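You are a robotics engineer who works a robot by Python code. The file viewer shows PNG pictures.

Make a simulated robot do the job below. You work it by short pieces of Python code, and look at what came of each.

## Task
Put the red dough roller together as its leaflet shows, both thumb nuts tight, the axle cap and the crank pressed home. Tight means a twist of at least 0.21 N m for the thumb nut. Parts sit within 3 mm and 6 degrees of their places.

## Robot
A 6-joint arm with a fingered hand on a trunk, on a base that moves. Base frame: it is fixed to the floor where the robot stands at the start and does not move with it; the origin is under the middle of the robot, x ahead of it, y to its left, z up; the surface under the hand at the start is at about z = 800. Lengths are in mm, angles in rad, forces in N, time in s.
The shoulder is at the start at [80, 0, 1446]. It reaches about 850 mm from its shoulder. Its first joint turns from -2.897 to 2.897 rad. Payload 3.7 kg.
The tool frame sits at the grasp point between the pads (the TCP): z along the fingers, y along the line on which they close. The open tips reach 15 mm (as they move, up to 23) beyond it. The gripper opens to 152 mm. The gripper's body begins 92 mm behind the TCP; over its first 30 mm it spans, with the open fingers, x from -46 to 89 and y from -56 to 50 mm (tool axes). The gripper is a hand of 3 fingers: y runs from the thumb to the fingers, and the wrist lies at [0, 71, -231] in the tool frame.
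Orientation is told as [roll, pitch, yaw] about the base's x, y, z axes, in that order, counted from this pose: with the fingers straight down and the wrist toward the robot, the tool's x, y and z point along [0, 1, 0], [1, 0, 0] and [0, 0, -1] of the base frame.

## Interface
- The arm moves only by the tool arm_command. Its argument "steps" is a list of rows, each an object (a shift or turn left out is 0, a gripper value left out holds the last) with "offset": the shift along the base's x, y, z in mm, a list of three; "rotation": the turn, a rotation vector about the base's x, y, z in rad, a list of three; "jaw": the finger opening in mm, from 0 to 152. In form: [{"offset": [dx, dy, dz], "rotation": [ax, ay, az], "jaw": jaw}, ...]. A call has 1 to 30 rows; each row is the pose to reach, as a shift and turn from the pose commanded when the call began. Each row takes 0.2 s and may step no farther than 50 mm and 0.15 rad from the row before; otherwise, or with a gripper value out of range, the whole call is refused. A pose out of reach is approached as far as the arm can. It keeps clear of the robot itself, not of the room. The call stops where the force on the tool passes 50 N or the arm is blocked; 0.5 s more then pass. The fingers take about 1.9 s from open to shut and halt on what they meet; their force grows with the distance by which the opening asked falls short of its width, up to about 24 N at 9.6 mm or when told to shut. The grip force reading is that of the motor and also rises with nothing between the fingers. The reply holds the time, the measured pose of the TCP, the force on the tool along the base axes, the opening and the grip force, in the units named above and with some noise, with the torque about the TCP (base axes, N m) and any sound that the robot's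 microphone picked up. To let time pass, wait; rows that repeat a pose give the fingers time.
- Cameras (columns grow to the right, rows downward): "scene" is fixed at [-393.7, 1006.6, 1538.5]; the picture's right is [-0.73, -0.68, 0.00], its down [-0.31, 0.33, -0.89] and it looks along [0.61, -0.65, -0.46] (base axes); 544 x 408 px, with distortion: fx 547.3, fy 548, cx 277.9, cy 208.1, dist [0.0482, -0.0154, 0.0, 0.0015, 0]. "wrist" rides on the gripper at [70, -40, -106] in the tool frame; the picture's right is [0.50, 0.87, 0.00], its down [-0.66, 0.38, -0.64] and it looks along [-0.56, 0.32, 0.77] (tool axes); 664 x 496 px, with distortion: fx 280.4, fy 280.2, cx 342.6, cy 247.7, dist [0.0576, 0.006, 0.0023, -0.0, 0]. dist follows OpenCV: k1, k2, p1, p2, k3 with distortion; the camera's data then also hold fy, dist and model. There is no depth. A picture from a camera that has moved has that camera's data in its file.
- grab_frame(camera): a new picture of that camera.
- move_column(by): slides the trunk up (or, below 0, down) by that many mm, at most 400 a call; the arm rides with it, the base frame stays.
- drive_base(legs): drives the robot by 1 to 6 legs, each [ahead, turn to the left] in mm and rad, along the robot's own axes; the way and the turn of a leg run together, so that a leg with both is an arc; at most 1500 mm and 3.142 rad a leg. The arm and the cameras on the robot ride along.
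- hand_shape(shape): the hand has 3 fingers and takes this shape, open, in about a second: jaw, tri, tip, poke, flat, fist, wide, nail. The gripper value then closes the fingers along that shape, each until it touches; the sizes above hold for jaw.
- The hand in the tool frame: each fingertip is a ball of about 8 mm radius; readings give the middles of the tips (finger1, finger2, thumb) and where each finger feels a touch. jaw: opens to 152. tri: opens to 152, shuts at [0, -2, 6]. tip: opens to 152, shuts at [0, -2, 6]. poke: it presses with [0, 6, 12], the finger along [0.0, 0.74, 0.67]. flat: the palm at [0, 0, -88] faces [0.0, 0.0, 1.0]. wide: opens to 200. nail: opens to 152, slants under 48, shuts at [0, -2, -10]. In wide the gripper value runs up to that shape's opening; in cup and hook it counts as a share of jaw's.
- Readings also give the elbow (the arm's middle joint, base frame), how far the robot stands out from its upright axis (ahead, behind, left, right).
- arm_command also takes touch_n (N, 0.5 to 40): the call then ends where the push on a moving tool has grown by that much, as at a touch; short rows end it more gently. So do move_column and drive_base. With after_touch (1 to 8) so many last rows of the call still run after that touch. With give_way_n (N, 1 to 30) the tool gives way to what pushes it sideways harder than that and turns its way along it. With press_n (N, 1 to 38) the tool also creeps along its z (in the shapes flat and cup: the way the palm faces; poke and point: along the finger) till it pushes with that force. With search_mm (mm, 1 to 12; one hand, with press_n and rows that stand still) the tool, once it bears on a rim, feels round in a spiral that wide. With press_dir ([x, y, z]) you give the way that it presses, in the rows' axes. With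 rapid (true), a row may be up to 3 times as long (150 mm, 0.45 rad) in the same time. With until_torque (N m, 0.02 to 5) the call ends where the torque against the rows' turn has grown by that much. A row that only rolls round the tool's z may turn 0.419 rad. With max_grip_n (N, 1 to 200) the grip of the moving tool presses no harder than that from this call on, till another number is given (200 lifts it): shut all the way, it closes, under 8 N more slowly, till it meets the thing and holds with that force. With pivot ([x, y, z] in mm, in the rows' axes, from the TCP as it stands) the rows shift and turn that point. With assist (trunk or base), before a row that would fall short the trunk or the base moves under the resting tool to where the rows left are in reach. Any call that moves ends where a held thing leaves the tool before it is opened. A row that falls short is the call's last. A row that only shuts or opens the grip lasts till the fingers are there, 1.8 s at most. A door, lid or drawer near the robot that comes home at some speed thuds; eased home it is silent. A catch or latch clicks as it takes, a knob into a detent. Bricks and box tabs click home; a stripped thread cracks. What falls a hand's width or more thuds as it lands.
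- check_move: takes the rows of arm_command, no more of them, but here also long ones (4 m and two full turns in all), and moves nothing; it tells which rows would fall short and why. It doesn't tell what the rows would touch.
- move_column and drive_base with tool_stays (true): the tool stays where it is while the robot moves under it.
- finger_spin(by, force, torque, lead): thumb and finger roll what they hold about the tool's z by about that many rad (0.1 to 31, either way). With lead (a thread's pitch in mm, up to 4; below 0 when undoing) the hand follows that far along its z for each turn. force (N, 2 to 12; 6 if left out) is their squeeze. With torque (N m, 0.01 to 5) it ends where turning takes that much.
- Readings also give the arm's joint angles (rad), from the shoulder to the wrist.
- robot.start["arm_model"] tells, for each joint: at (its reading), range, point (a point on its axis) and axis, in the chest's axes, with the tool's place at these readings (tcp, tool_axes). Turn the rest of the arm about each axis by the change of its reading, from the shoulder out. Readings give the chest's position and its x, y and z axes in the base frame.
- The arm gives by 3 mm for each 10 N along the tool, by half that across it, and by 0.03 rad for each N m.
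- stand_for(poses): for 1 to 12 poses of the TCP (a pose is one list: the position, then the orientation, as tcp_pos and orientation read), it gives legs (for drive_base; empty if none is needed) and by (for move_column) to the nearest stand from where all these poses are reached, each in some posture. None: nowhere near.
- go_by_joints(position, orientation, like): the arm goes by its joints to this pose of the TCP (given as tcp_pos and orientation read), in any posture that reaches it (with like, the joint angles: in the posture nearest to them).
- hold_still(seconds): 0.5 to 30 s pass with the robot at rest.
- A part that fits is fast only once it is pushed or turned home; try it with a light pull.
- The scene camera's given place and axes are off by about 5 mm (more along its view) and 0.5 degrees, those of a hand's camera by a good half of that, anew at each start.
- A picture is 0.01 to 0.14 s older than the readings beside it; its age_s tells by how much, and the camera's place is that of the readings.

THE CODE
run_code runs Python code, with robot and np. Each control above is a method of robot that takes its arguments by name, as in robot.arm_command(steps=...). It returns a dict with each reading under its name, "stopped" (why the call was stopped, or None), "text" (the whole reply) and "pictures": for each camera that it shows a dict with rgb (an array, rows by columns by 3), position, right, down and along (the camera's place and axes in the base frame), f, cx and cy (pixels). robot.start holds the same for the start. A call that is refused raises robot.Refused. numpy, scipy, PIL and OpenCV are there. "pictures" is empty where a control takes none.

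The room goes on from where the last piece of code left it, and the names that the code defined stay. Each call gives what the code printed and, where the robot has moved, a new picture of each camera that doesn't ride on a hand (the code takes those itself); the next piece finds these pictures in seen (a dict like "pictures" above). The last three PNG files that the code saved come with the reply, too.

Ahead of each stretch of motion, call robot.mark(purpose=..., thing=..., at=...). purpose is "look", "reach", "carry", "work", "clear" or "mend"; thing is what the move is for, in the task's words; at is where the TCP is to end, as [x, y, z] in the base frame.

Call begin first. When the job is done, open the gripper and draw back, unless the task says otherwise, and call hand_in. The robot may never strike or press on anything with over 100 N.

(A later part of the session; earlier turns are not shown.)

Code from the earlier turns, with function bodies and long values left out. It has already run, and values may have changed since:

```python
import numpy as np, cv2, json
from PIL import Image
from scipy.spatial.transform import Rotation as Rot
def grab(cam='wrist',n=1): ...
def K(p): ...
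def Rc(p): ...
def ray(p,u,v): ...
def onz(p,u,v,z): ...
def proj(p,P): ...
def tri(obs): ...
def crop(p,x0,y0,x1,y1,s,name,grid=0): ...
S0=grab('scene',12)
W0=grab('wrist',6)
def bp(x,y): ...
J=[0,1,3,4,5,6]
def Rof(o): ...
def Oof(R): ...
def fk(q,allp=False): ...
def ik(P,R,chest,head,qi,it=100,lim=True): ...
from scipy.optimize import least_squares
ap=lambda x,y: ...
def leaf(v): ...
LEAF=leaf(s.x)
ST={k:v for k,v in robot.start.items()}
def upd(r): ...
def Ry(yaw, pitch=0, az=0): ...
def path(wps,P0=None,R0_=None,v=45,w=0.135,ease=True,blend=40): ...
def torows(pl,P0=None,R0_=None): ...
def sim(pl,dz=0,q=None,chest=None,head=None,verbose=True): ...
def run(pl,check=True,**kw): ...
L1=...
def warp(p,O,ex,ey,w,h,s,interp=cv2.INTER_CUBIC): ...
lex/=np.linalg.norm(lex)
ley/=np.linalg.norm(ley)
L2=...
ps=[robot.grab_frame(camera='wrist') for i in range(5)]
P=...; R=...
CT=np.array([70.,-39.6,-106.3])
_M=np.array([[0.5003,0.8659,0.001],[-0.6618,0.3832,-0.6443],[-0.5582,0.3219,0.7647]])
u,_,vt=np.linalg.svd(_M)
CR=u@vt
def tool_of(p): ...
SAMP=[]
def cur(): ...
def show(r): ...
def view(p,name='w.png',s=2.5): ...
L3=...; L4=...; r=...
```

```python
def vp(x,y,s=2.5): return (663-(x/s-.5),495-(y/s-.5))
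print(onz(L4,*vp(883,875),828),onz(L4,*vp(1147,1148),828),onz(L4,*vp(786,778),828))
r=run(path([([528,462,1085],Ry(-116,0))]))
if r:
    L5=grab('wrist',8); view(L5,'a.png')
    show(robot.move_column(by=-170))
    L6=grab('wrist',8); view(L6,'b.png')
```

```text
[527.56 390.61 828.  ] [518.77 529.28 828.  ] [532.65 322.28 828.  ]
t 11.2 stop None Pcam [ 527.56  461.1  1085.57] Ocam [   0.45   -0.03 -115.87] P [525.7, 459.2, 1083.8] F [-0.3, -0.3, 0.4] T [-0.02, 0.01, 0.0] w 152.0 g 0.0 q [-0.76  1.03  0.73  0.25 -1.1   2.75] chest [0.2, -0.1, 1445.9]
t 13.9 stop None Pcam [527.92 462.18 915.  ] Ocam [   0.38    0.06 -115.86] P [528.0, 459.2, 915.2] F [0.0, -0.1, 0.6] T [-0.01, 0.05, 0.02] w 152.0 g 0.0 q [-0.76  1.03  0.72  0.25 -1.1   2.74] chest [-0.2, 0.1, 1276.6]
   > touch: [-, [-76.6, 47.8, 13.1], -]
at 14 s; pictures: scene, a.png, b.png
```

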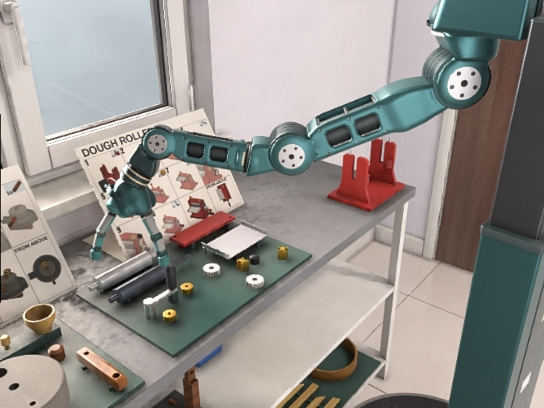

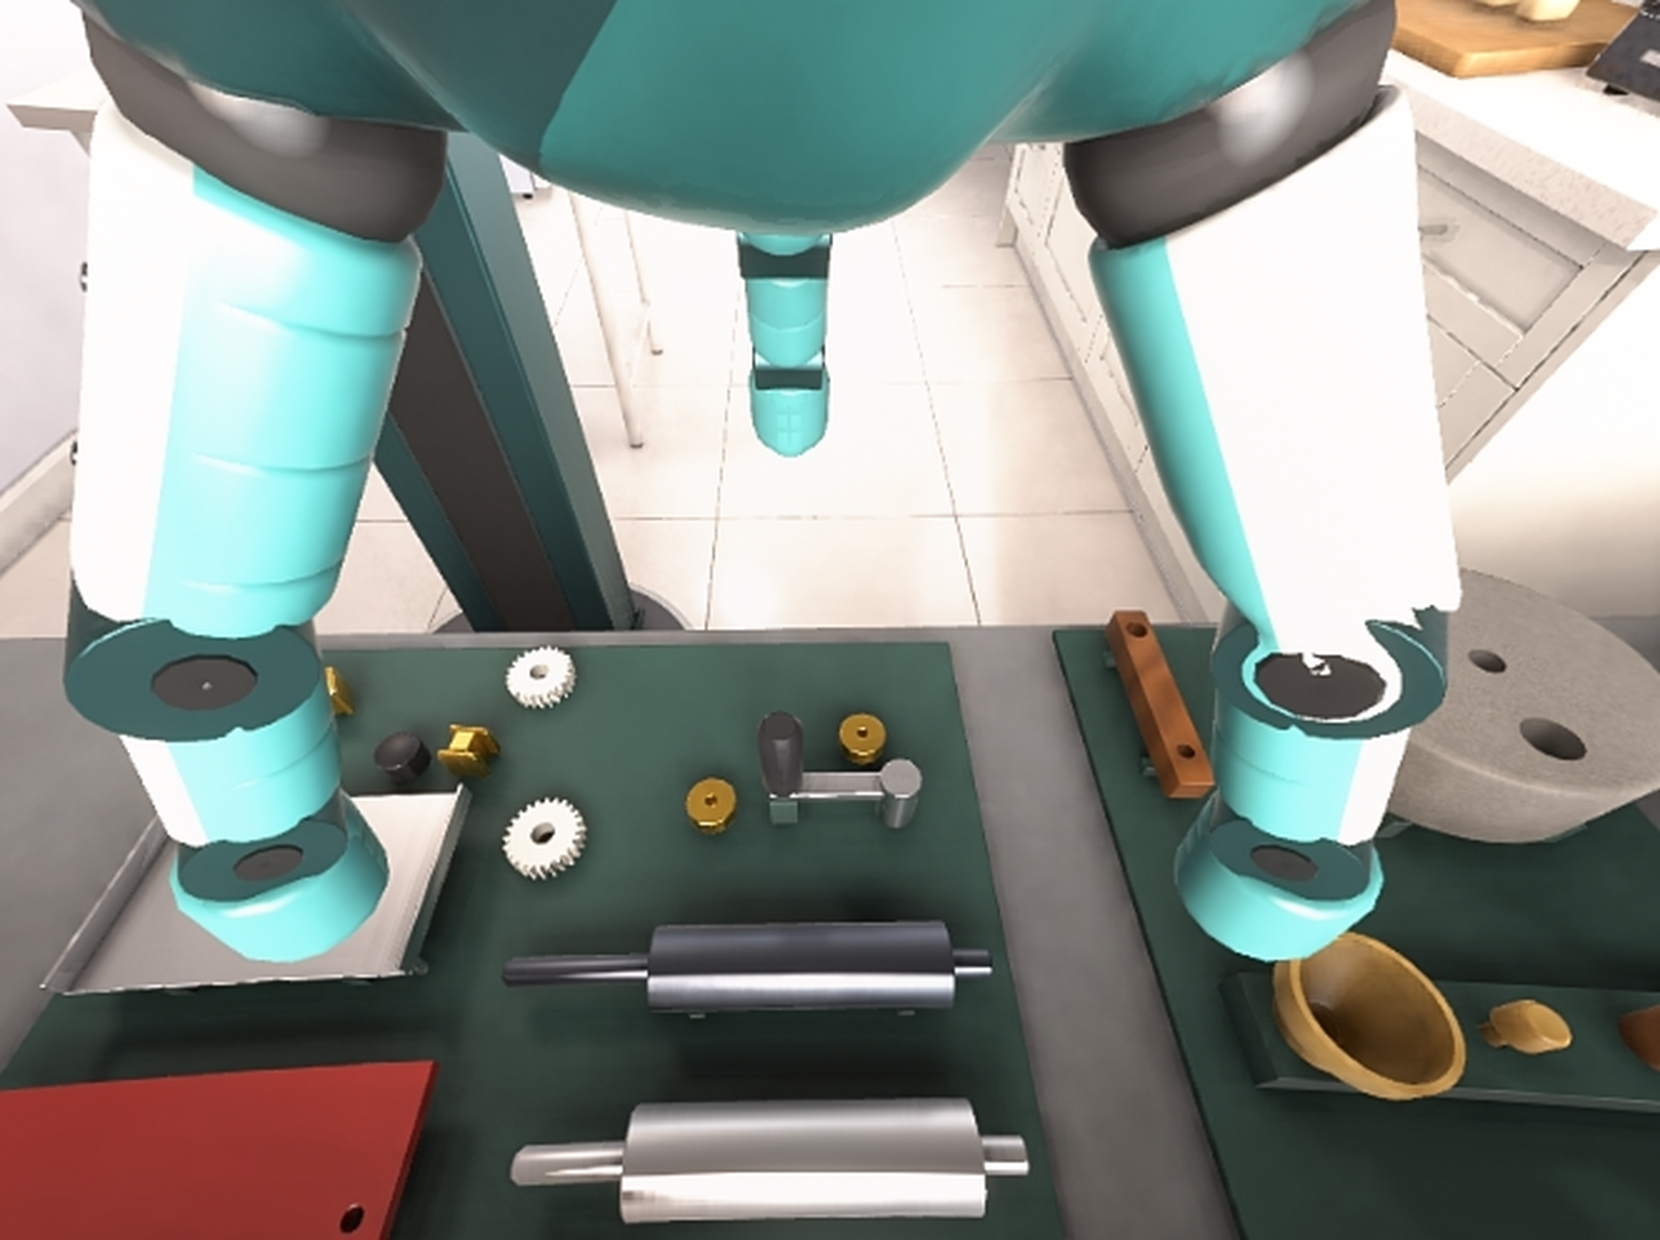

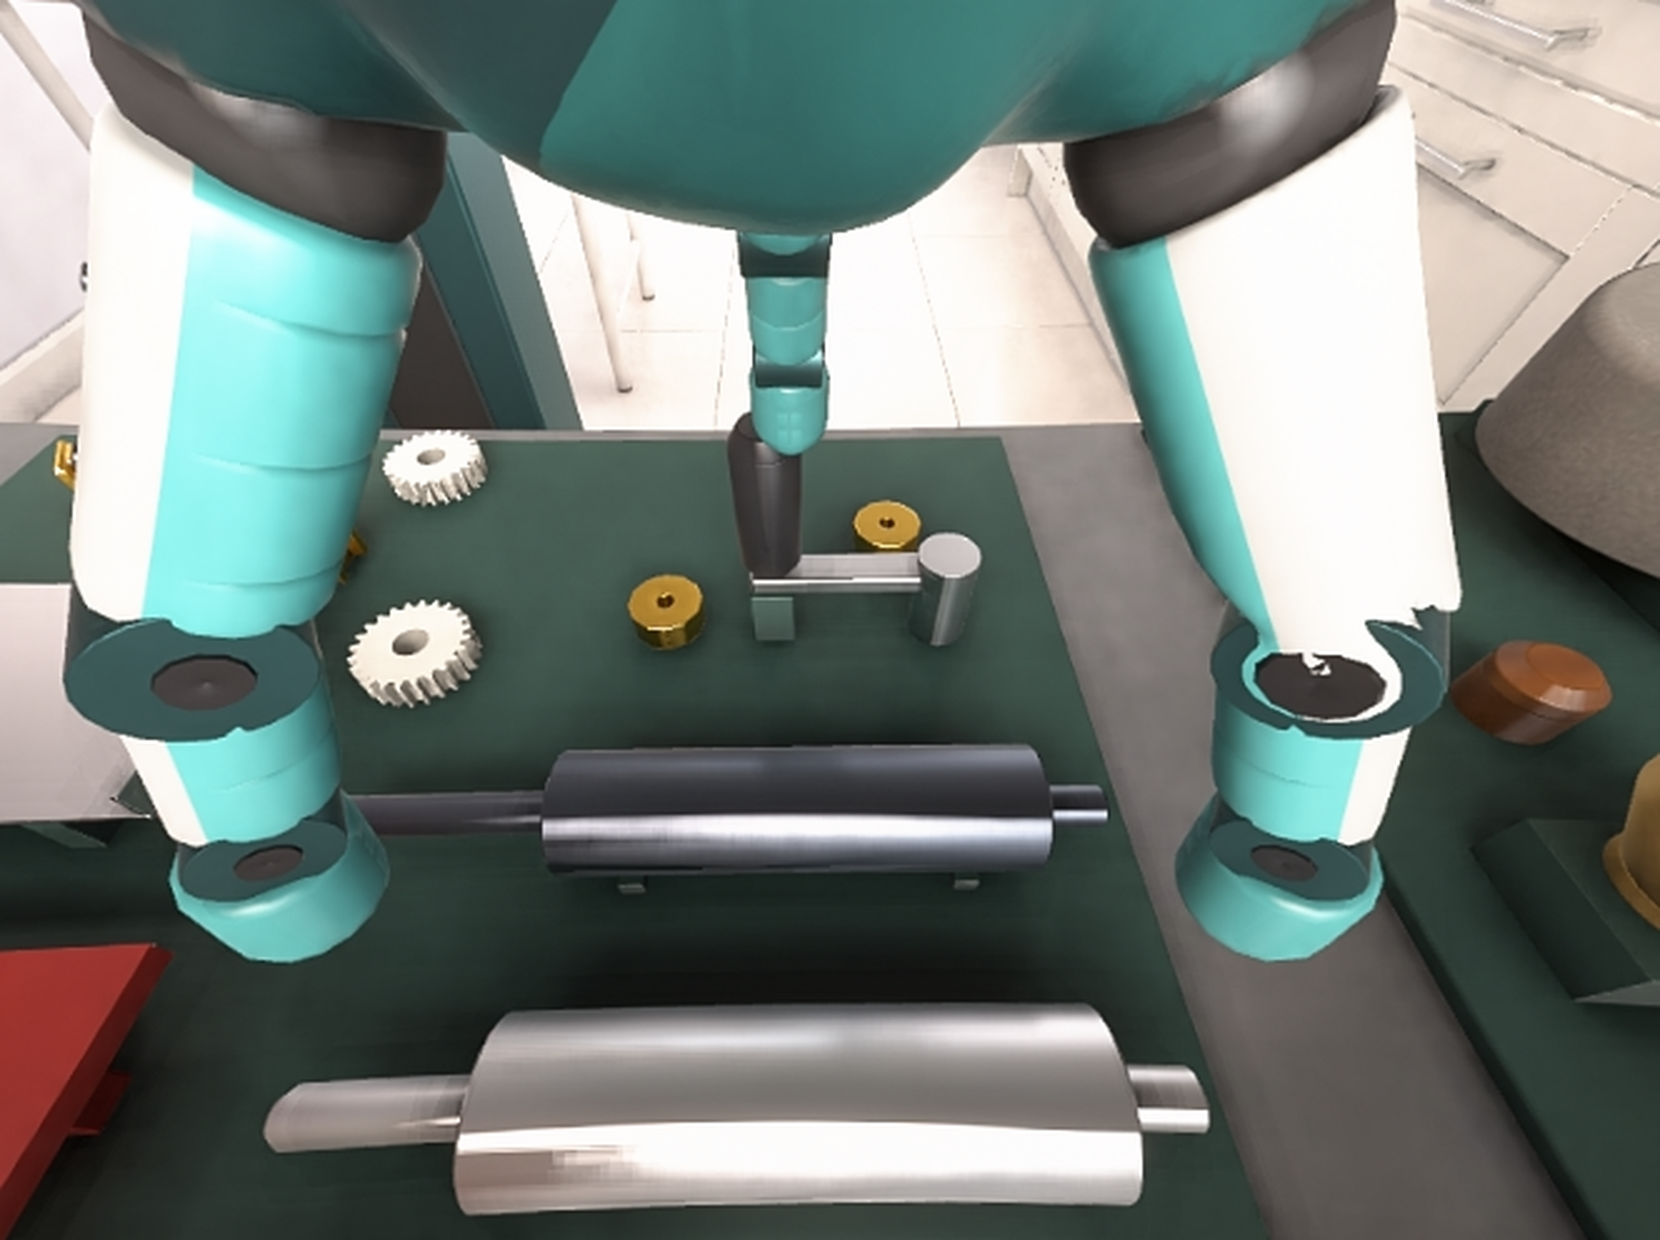

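```python
print(ST['fingertips'])
P,R=cur(); print('touch at',P+R@np.array([-76.6,47.8,13.1]))
views={'L1':L1,'L2':L2,'L3':L3,'L4':L4,'L5':L5,'L6':L6,'S0':S0}
s=3
G={k:cv2.cvtColor(warp(views[k],LEAF[0],lex,ley,426,306,s),cv2.COLOR_RGB2GRAY).astype(np.float32) for k in ['L1','L2','L3','L4']}
G={k:cv2.GaussianBlur(g,(0,0),2.0) for k,g in G.items()}
def subpk(m):
    _,mx,_,(x,y)=cv2.minMaxLoc(m)
    if not(0<x<m.shape[1]-1 and 0<y<m.shape[0]-1): return None
    dx=(m[y,x-1]-m[y,x+1])/(2*(m[y,x-1]-2*m[y,x]+m[y,x+1]));dy=(m[y-1,x]-m[y+1,x])/(2*(m[y-1,x]-2*m[y,x]+m[y+1,x]))
    return x+dx,y+dy,mx
OBS={}
pts=cv2.goodFeaturesToTrack(G['L2'],250,0.02,36,blockSize=21)[:,0].astype(int)
h=33;m=30
for i,(x,y) in enumerate(pts):
    if min(x,y)<h+m or x>426*s-h-m-1 or y>306*s-h-m-1: continue
    T=G['L2'][y-h:y+h+1,x-h:x+h+1]; o={'L2':proj(L2,LEAF[0]+lex*x/s+ley*y/s)[0]}
    for k in ['L1','L3','L4']:
        z=subpk(cv2.matchTemplate(G[k][y-h-m:y+h+m+1,x-h-m:x+h+m+1],T,cv2.TM_CCOEFF_NORMED))
        if z and z[2]>0.92: o[k]=proj(views[k],LEAF[0]+lex*(x+z[0]-m)/s+ley*(y+z[1]-m)/s)[0]
    if len(o)>=2: OBS['lf%d'%i]=o
print(len(OBS),{k:sum(k in o for o in OBS.values()) for k in G})
def tiles(items,name,half=16,s=10,cols=6):
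    T=[]
    for lab,p,uv in items:
        u,v=int(round(uv[0])),int(round(uv[1]))
        im=cv2.copyMakeBorder(p['rgb'],60,60,60,60,cv2.BORDER_CONSTANT)
        u=np.clip(u,-20,683);v=np.clip(v,-20,515)
        c=cv2.resize(im[v+60-half:v+61+half,u+60-half:u+61+half],None,fx=s,fy=s,interpolation=cv2.INTER_CUBIC)
        X,Y=int((uv[0]-u+half+.5)*s),int((uv[1]-v+half+.5)*s)
        cv2.drawMarker(c,(X,Y),(0,255,0),cv2.MARKER_CROSS,14,1)
        cv2.putText(c,'%s %.1f %.1f'%(lab,uv[0],uv[1]),(3,14),0,0.5,(0,80,255),1); T.append(c)
    while len(T)%cols: T.append(T[0]*0)
    Image.fromarray(np.vstack([np.hstack(T[i:i+cols]) for i in range(0,len(T),cols)])).save(name)
v3=lambda x,y:vp(x,y,3)
man={'covL':{'L2':v3(746,1026),'L3':vp(769,1020),'L4':vp(619,846),'L5':vp(351,1217)},
'covR':{'L2':v3(1315,1144),'L3':vp(1144,792),'L4':vp(511,608)},
'nut1':{'L4':vp(1017,782),'L5':vp(711,800),'L6':vp(666,600)},
'nut2':{'L5':vp(862,732),'L6':vp(887,523)},
'gear1':{'L4':vp(869,694),'L5':vp(543,832),'L6':vp(410,642)},
'gear2':{'L4':vp(951,559),'L5':vp(540,671),'L6':vp(431,456)}}
tiles([(n+k,views[k],uv) for n,o in man.items() for k,uv in o.items()],'a.png',half=14,s=10)
```

```text
[[73.2, 41.7, 6.5], [-72.6, 41.6, 5.9], [0.1, -83.8, 5.7]]
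touch at [438.23 452.56 901.34]
86 {'L1': 71, 'L2': 86, 'L3': 78, 'L4': 0}
at 14 s; pictures: a.png
```

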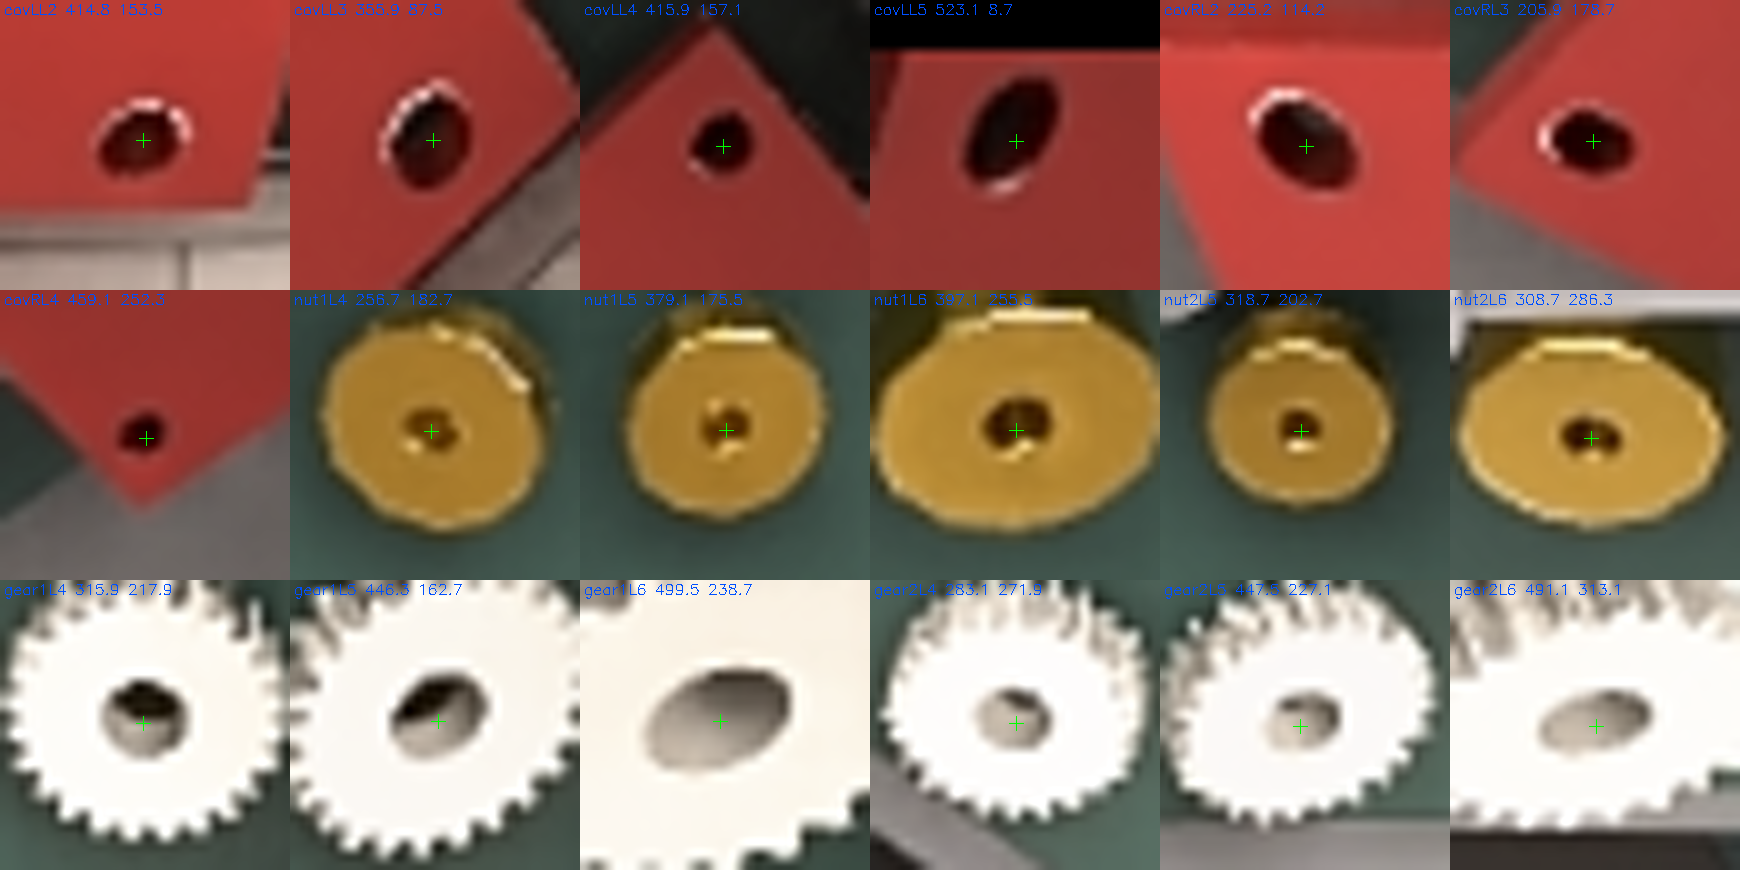

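```python
corr={'covL':{'L2':(-.1,0),'L3':(-.5,-.3),'L4':(-.1,-.2),'L5':(-.4,-.8)},'covR':{'L2':(-.1,-.5),'L3':(-.4,0),'L4':(-.3,-.4)},'nut1':{'L4':(0,-.1),'L5':(-.1,-.3),'L6':(.2,-.5)},'nut2':{'L5':(0,-.3),'L6':(0,-.1)},'gear1':{'L4':(.2,-.4),'L5':(.1,-.5),'L6':(-.2,-.1)},'gear2':{'L4':(-.2,-.4),'L5':(.2,-.5),'L6':(-.1,-.4)}}
for n in man: OBS[n]={k:np.array(man[n][k])+corr[n][k] for k in man[n]}
CAL=np.zeros(6)  # camera-frame shift (mm), rotation (rad)
def fix(p,c=None):
    c=CAL if c is None else c
    q=dict(p); R=Rc(p)
    q['position']=p['position']+R.T@c[:3]
    M=Rot.from_rotvec(c[3:6]).as_matrix().T@R
    q['right'],q['down'],q['along']=M
    if len(c)>6:
        q['f']=p['f']*(1+c[6]);q['fy']=p['fy']*(1+c[6]);q['cx']=p['cx']+c[7];q['cy']=p['cy']+c[8]
    q['raw']=p
    return q
def fproj(p,P):
    Q=(np.atleast_2d(P)-p['position'])@np.array([p['right'],p['down'],p['along']]).T
    x=Q[:,0]/Q[:,2];y=Q[:,1]/Q[:,2];r2=x*x+y*y;k1,k2,p1,p2,k3=p['dist']
    f=1+k1*r2+k2*r2*r2+k3*r2**3
    return np.c_[(x*f+2*p1*x*y+p2*(r2+2*x*x))*p['f']+p['cx'],(y*f+p1*(r2+2*y*y)+2*p2*x*y)*p['fy']+p['cy']]
def BA(OBS,intr=False,pv=0.0):
    names=list(OBS); vs=sorted({k for o in OBS.values() for k in o})
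    X0=np.array([tri([(fix(views[k]),*uv) for k,uv in OBS[n].items()])[0] for n in names])
    idx={k:[i for i,n in enumerate(names) if k in OBS[n]] for k in vs}
    uv={k:np.array([OBS[names[i]][k] for i in idx[k]]) for k in vs}
    nc=9 if intr else 6; nv=6*len(vs) if pv else 0
    def res(v):
        c=v[:nc];X=v[nc+nv:].reshape(-1,3);r=[]
        for j,k in enumerate(vs):
            cc=c.copy()
            if pv: cc[:6]+=v[nc+6*j:nc+6*j+6]
            r.append((fproj(fix(views[k],cc),X[idx[k]])-uv[k]).ravel()/0.25)
        r.append(c[:3]/3);r.append(c[3:6]/0.006)
        if intr: r.append(c[6:]/[0.01,3,3])
        if pv: r.append((v[nc:nc+nv].reshape(-1,6)/(pv*np.array([1,1,1,.002,.002,.002]))).ravel())
        return np.concatenate(r)
    s=least_squares(res,np.r_[np.zeros(nc+nv),X0.ravel()],loss='soft_l1',x_scale='jac',max_nfev=40)
    cov=np.linalg.inv(s.jac.T@s.jac)
    c=s.x[:nc];print('cal',c[:3],np.degrees(c[3:6]),c[6:]*([100,1,1] if intr else 1),'sd',np.sqrt(np.diag(cov))[:3],np.degrees(np.sqrt(np.diag(cov))[3:6]))
    if pv: print(s.x[nc:nc+nv].reshape(-1,6)*[1,1,1,57.3,57.3,57.3])
    X=dict(zip(names,s.x[nc+nv:].reshape(-1,3)));o=0
    for k in vs:
        n=2*len(idx[k]);print(k,len(idx[k]),'rms px %.2f'%(0.25*np.sqrt(np.mean(s.fun[o:o+n]**2))),end='; ');o+=n
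    print();return c,X
c,X=BA(OBS); print({k:v for k,v in X.items() if not k.startswith('lf')})
c2,X2=BA(OBS,intr=True); print({k:v for k,v in X2.items() if not k.startswith('lf')})
c3,X3=BA(OBS,pv=0.5); print({k:v for k,v in X3.items() if not k.startswith('lf')})
print(np.array([s[0] for s in SAMP]))
```

```text
cal [-1.41 -2.77 -7.15] [-0.6  -0.46  0.36] [] sd [0.27 0.48 0.16] [0.04 0.05 0.04]
L1 71 rms px 0.11; L2 88 rms px 0.22; L3 80 rms px 0.16; L4 5 rms px 0.35; L5 5 rms px 0.30; L6 4 rms px 0.08; 
{'covL': array([615.77, 300.86, 841.08]), 'covR': array([588.37, 137.64, 840.33]), 'nut1': array([437.33, 405.69, 824.05]), 'nut2': array([386.51, 491.27, 823.37]), 'gear1': array([458.74, 314.21, 818.27]), 'gear2': array([350.5 , 278.67, 819.15])}
cal [-1.05 -1.16 -8.34] [-0.71 -0.34  0.32] [0.17 0.85 1.6 ] sd [0.35 0.67 0.55] [0.07 0.05 0.05]
L1 71 rms px 0.08; L2 88 rms px 0.22; L3 80 rms px 0.10; L4 5 rms px 0.44; L5 5 rms px 0.22; L6 4 rms px 0.08; 
{'covL': array([615.68, 300.78, 841.86]), 'covR': array([588.43, 137.82, 841.42]), 'nut1': array([437.93, 405.81, 825.65]), 'nut2': array([387.58, 491.11, 825.16]), 'gear1': array([459.73, 314.91, 820.48]), 'gear2': array([352.13, 279.42, 821.14])}
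cal [-2.13 -1.33 -5.99] [-0.3  -0.21  0.26] [] sd [0.95 1.79 1.52] [0.13 0.16 0.18]
[[ 0.29 -0.45  0.37  0.    0.03 -0.01]
 [-0.09  0.25 -0.61 -0.   -0.03 -0.01]
 [-0.07 -0.05  0.11  0.01  0.    0.05]
 [-0.09  0.5  -0.   -0.03  0.   -0.  ]
 [-0.46 -0.12 -0.02  0.   -0.03 -0.01]
 [ 0.34 -0.11 -0.08  0.01  0.02 -0.  ]]
L1 71 rms px 0.05; L2 88 rms px 0.17; L3 80 rms px 0.06; L4 5 rms px 0.08; L5 5 rms px 0.07; L6 4 rms px 0.02; 
{'covL': array([616.37, 300.94, 840.67]), 'covR': array([589.48, 137.41, 840.04]), 'nut1': array([437.95, 405.07, 824.3 ]), 'nut2': array([387.53, 490.11, 823.69]), 'gear1': array([459.79, 314.23, 818.99]), 'gear2': array([351.84, 278.16, 819.02])}
[[-0.99 -1.92  0.25]
 [-1.05  1.73 -0.11]
 [-0.86  2.53  1.77]
 [ 1.37  2.65 -0.2 ]]
at 14 s; pictures: none, as the robot has not moved
```

```python
CAL=c3.copy(); CT=np.array([70,-40.2,-106.4])
from scipy.ndimage import map_coordinates
def unit(v): v=np.array(v,float); return v/np.linalg.norm(v)
def seg(A,B,n=12,t0=0.08,t1=0.92):
    A=np.array(A,float);B=np.array(B,float);t=np.linspace(t0,t1,n)[:,None]
    return np.c_[A+t*(B-A),np.tile(unit(B-A),(n,1))]
def sil(p,A,B,r,n=12,t0=0.08,t1=0.92,sides=(1,-1)):
    A=np.array(A,float);B=np.array(B,float);a=unit(B-A);d=p['position']-A;d=d-a*(d@a);D=np.linalg.norm(d);d/=D;e=np.cross(a,d)
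    c=r/D;s_=np.sqrt(1-c*c)
    return np.vstack([seg(A+r*(c*d+k*s_*e),B+r*(c*d+k*s_*e),n,t0,t1) for k in sides])
def arc(p,C,a,r,a0=-180,a1=180,n=16,ref=None):
    # angle 0 = toward the camera (or ref)
    a=unit(a);d=(p['position']-C) if ref is None else np.array(ref,float);d=unit(d-a*(d@a));e=np.cross(a,d)
    t=np.radians(np.linspace(a0,a1,n,endpoint=(a1-a0<360)))[:,None]
    return np.c_[C+r*(np.cos(t)*d+np.sin(t)*e),-np.sin(t)*d+np.cos(t)*e]
def find_edges(p,E,rng,thr=6):
    uv=fproj(p,E[:,:3]);t=fproj(p,E[:,:3]+0.2*E[:,3:])-uv;t/=np.linalg.norm(t,axis=1)[:,None]+1e-9;n=np.c_[-t[:,1],t[:,0]]
    s=np.arange(-rng-1,rng+1.01,0.25);prof=0
    im=p['rgb'].astype(np.float32)
    for o in(-0.7,0,0.7):
        xy=uv[:,None,:]+s[None,:,None]*n[:,None,:]+o*t[:,None,:]
        prof=prof+cv2.remap(im,xy[...,0].astype(np.float32),xy[...,1].astype(np.float32),cv2.INTER_CUBIC,borderMode=cv2.BORDER_REPLICATE)/3
    g=np.linalg.norm(prof[:,4:]-prof[:,:-4],axis=2);s2=s[2:-2]
    w=g*np.exp(-0.5*(s2/(rng*1.0))**2)
    i=np.argmax(w,1);ok=(i>0)&(i<len(s2)-1)&(g[np.arange(len(i)),i]>thr)&(uv[:,0]>2)&(uv[:,0]<im.shape[1]-3)&(uv[:,1]>2)&(uv[:,1]<im.shape[0]-3)
    d=np.zeros(len(i))
    for k in np.where(ok)[0]:
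        j=i[k]
        while 0<j<len(s2)-1 and max(g[k,j-1],g[k,j+1])>g[k,j]: j+=1 if g[k,j+1]>g[k,j-1] else -1
        if not 0<j<len(s2)-1: ok[k]=False;continue
        a,b,c=g[k,j-1:j+2];d[k]=s2[j]+0.25*(a-c)/(2*(a-2*b+c)-1e-9)
    if p.get('mask') is not None:
        ok&=p['mask'][np.clip(uv[:,1].round().astype(int),0,im.shape[0]-1),np.clip(uv[:,0].round().astype(int),0,im.shape[1]-1)]==0
    return uv+d[:,None]*n,n,ok
def efit(model,v0,ps,sig=None,rngs=(5,3,2,1.5),thr=6,quiet=False):
    v0=np.array(v0,float);v=v0.copy();sig=np.full(len(v),50.) if sig is None else np.array(sig,float)
    for rng in rngs:
        M=[find_edges(p,model(v,p),rng,thr) for p in ps]
        def res(x):
            return np.concatenate([(((fproj(p,model(x,p)[:,:3])-m[0])*m[1]).sum(1))[m[2]]/0.3 for p,m in zip(ps,M)])
        def res2(x):
            r=res(x); return np.r_[np.sign(r)*np.sqrt(2*np.log1p(r*r/2)+1e-12),(x-v0)/sig]
        s=least_squares(res2,v,x_scale=np.minimum(sig,1));v=s.x
    r=res(v)*0.3
    sd=np.sqrt(np.diag(np.linalg.inv(s.jac.T@s.jac)))
    if not quiet: print('fit',v,'\n  sd',sd,'n',len(r),'med px %.2f'%np.median(np.abs(r)),'inl %.2f'%np.mean(np.abs(r)<0.7))
    return v
def over(p,E,s=5,pad=15,box=None,flip=True):
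    uv=fproj(p,E[:,:3]);H,W=p['rgb'].shape[:2]
    if box is None:
        x0,y0=np.maximum(uv.min(0)-pad,0).astype(int);x1,y1=np.minimum(uv.max(0)+pad,[W,H]).astype(int)
    else: x0,y0,x1,y1=box
    c=cv2.resize(p['rgb'][y0:y1,x0:x1],None,fx=s,fy=s,interpolation=cv2.INTER_CUBIC)
    for u,v in uv:
        if abs(u)<3000 and abs(v)<3000: cv2.circle(c,(int((u-x0+.5)*s*8-4),int((v-y0+.5)*s*8-4)),12,(0,255,0),-1,cv2.LINE_AA,3)
    return c[::-1,::-1] if (flip and W==664) else c
def montage(ims,name,W=1800):
    rows=[];cur_=[];w=0
    for im in ims:
        if im.shape[1]>W: im=cv2.resize(im,None,fx=W/im.shape[1]-1e-3,fy=W/im.shape[1]-1e-3,interpolation=cv2.INTER_AREA)
        if w+im.shape[1]>W and cur_: rows.append(cur_);cur_=[];w=0
        cur_.append(im);w+=im.shape[1]
    rows.append(cur_);W=max(sum(i.shape[1] for i in r) for r in rows)
    out=np.zeros((sum(max(i.shape[0] for i in r) for r in rows),W,3),np.uint8);y=0
    for r in rows:
        x=0
        for i in r: out[y:y+i.shape[0],x:x+i.shape[1]]=i;x+=i.shape[1]
        y+=max(i.shape[0] for i in r)
    Image.fromarray(out).save(name)
def roller(v,p):
    x,y,z,yaw,pit,r,L,ra,ls,ll=v
    C=np.array([x,y,z]);a=np.array([-np.sin(np.radians(yaw)),np.cos(np.radians(yaw)),np.radians(pit)]);a=unit(a)
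    A=C+a*L/2;B=C-a*L/2
    return np.vstack([sil(p,A,B,r,20),sil(p,A+a*6,A+a*ls,ra,5,0.1,0.8),sil(p,B-a*10,B-a*ll,ra,8,0.1,0.85),arc(p,A,a,r,-70,70,12),arc(p,B,a,r,-70,70,12),arc(p,A+a*ls,a,ra,-50,50,5),arc(p,B-a*ll,a,ra-1.5,-40,40,4)])
F4,F5,F6=fix(L4),fix(L5),fix(L6)
t=[tri([(F4,*vp(*a)),(F5,*vp(*b))]) for a,b in [((783,773),(502,971)),((1198,1188),(991,963))]];print(t)
A_,B_=t[1][0],t[0][0];a=unit(A_-B_);C=A_-a*(17+67)
vd=efit(roller,[*C,4,0,17,134,5.5,17,65],[F4,F5,F6],sig=[50,50,50,5,0.01,5,10,3,10,10],rngs=(6,4,3,2,1.5))
montage([over(p,roller(vd,p),s=5) for p in (F4,F5,F6)],'a.png')
P,R=tool_of(L5)
montage([over(F5,np.vstack([arc(F5,P+R@np.array(t),P+R@np.array(t)-F5['position'],8,n=24,ref=[0,0,1]) for t in ST['fingertips']]),s=3,pad=40)],'b.png')
```

```text
[(array([534.89, 328.33, 849.75]), [array([ 0.4, -0.2]), array([-0.3,  0.5])]), (array([516.06, 549.21, 839.73]), [array([-0.2,  0.1]), array([ 0. , -0.2])])]
fit [521.28 461.85 830.21   4.6   -0.    17.92 137.4    2.43  25.    72.36] 
  sd [0.08 0.05 0.21 0.03 0.01 0.04 0.14 0.05 0.15 0.17] n 282 med px 0.36 inl 0.71
at 14 s; pictures: a.png, b.png
```

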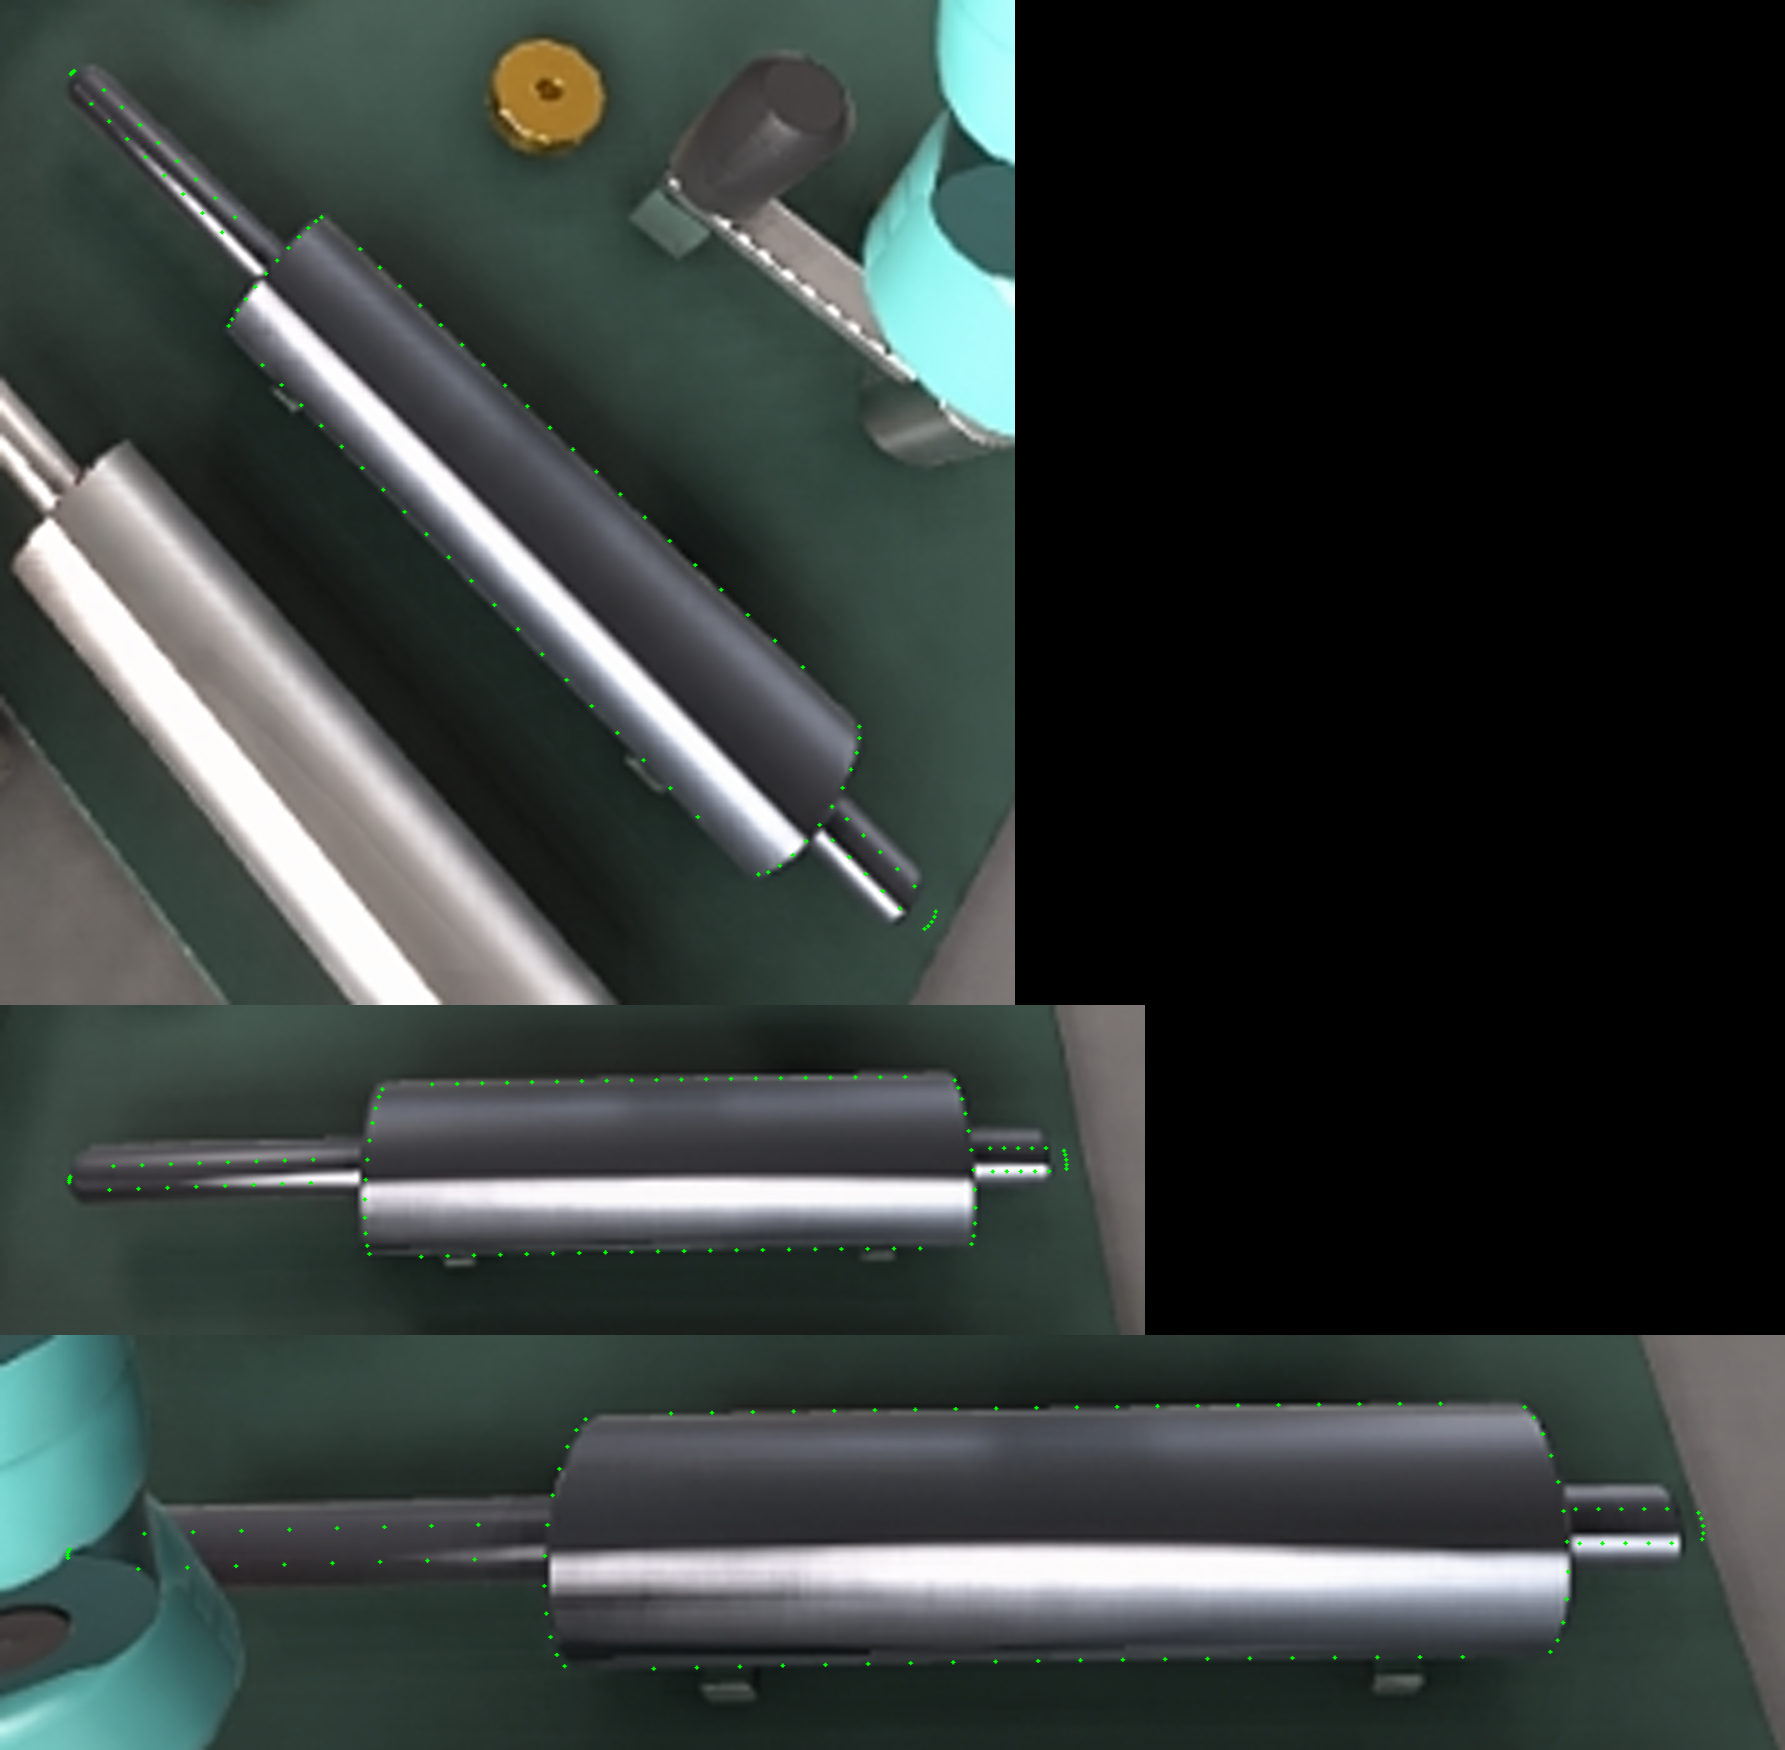

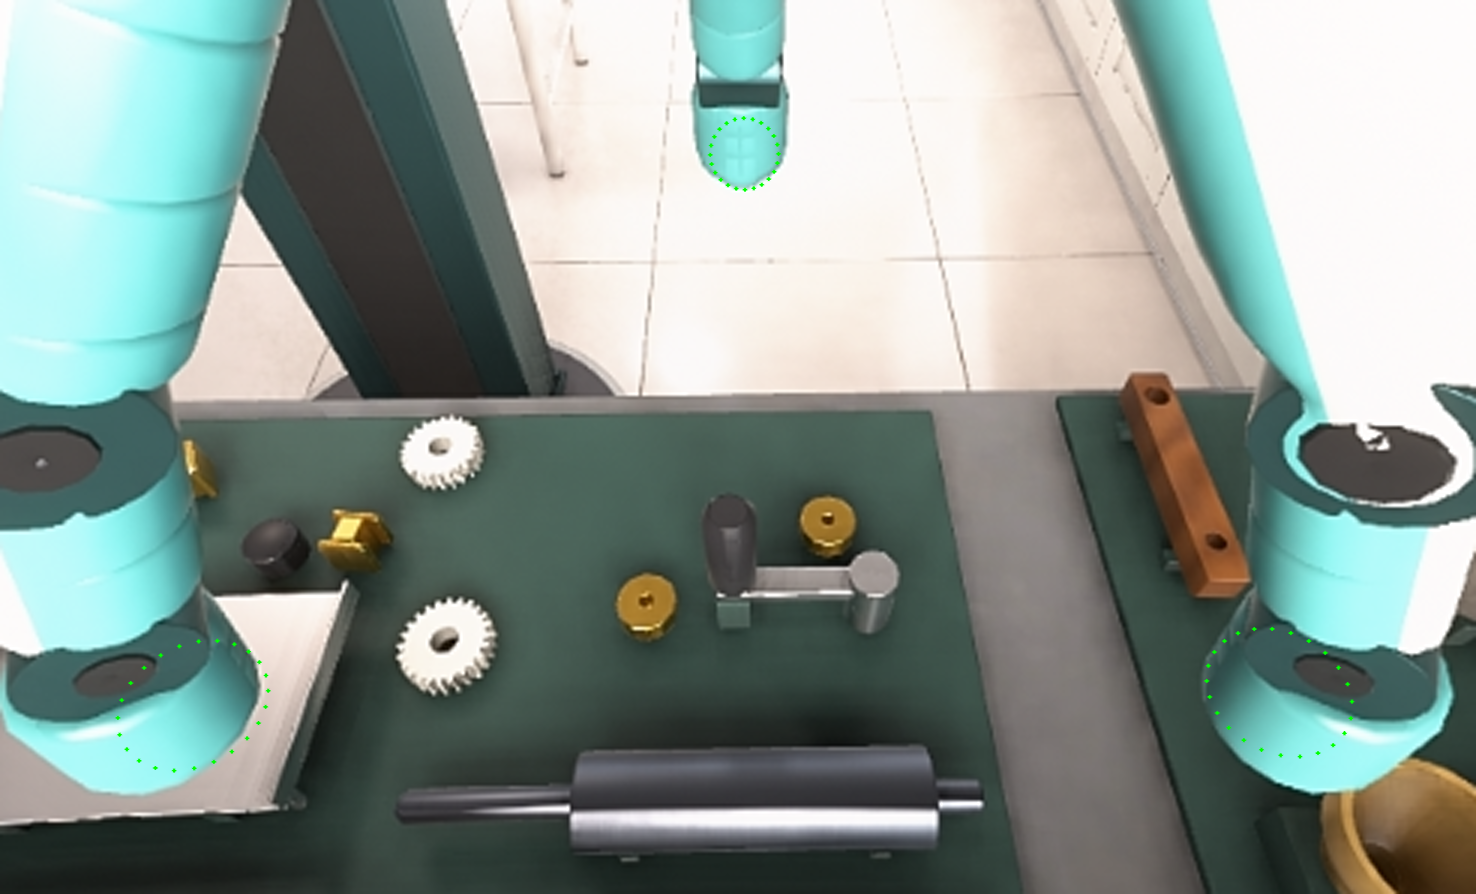

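```python
TY=4.3
ex=np.array([np.cos(np.radians(TY)),np.sin(np.radians(TY)),0]);ey=np.array([-ex[1],ex[0],0]);ez=np.array([0,0,1.])
Gd=vd[:3]+ex*8.7-ey*1
Rr=Ry(-120+TY+0.1)
P,R=cur()
robot.mark(purpose='reach',thing='dark roller',at=[*Gd[:2],841])
r=run([(P+[0,0,9],R,None),(np.r_[Gd[:2],927],Rr,80),(np.r_[Gd[:2],927],Rr,80)])
print(ST['fingertips'])
L7=grab('wrist',6); view(L7,'a.png')
S1=grab('scene',6); crop(S1,70,170,220,340,8,'b.png')
```

```text
t 14.9 stop None Pcam [528.24 460.   926.64] Ocam [  -0.04    0.16 -115.82] P [528.1, 458.8, 927.1] F [-0.1, -0.7, 0.6] T [0.0, -0.03, -0.01] w 116.8 g 0.0 q [-0.76  1.04  0.75  0.26 -1.14  2.75] chest [-0.2, 0.2, 1276.5]
[[53.8, 31.0, 6.4], [-52.8, 30.5, 5.9], [0.3, -67.2, 6.2]]
at 15 s; pictures: scene, a.png, b.png
```

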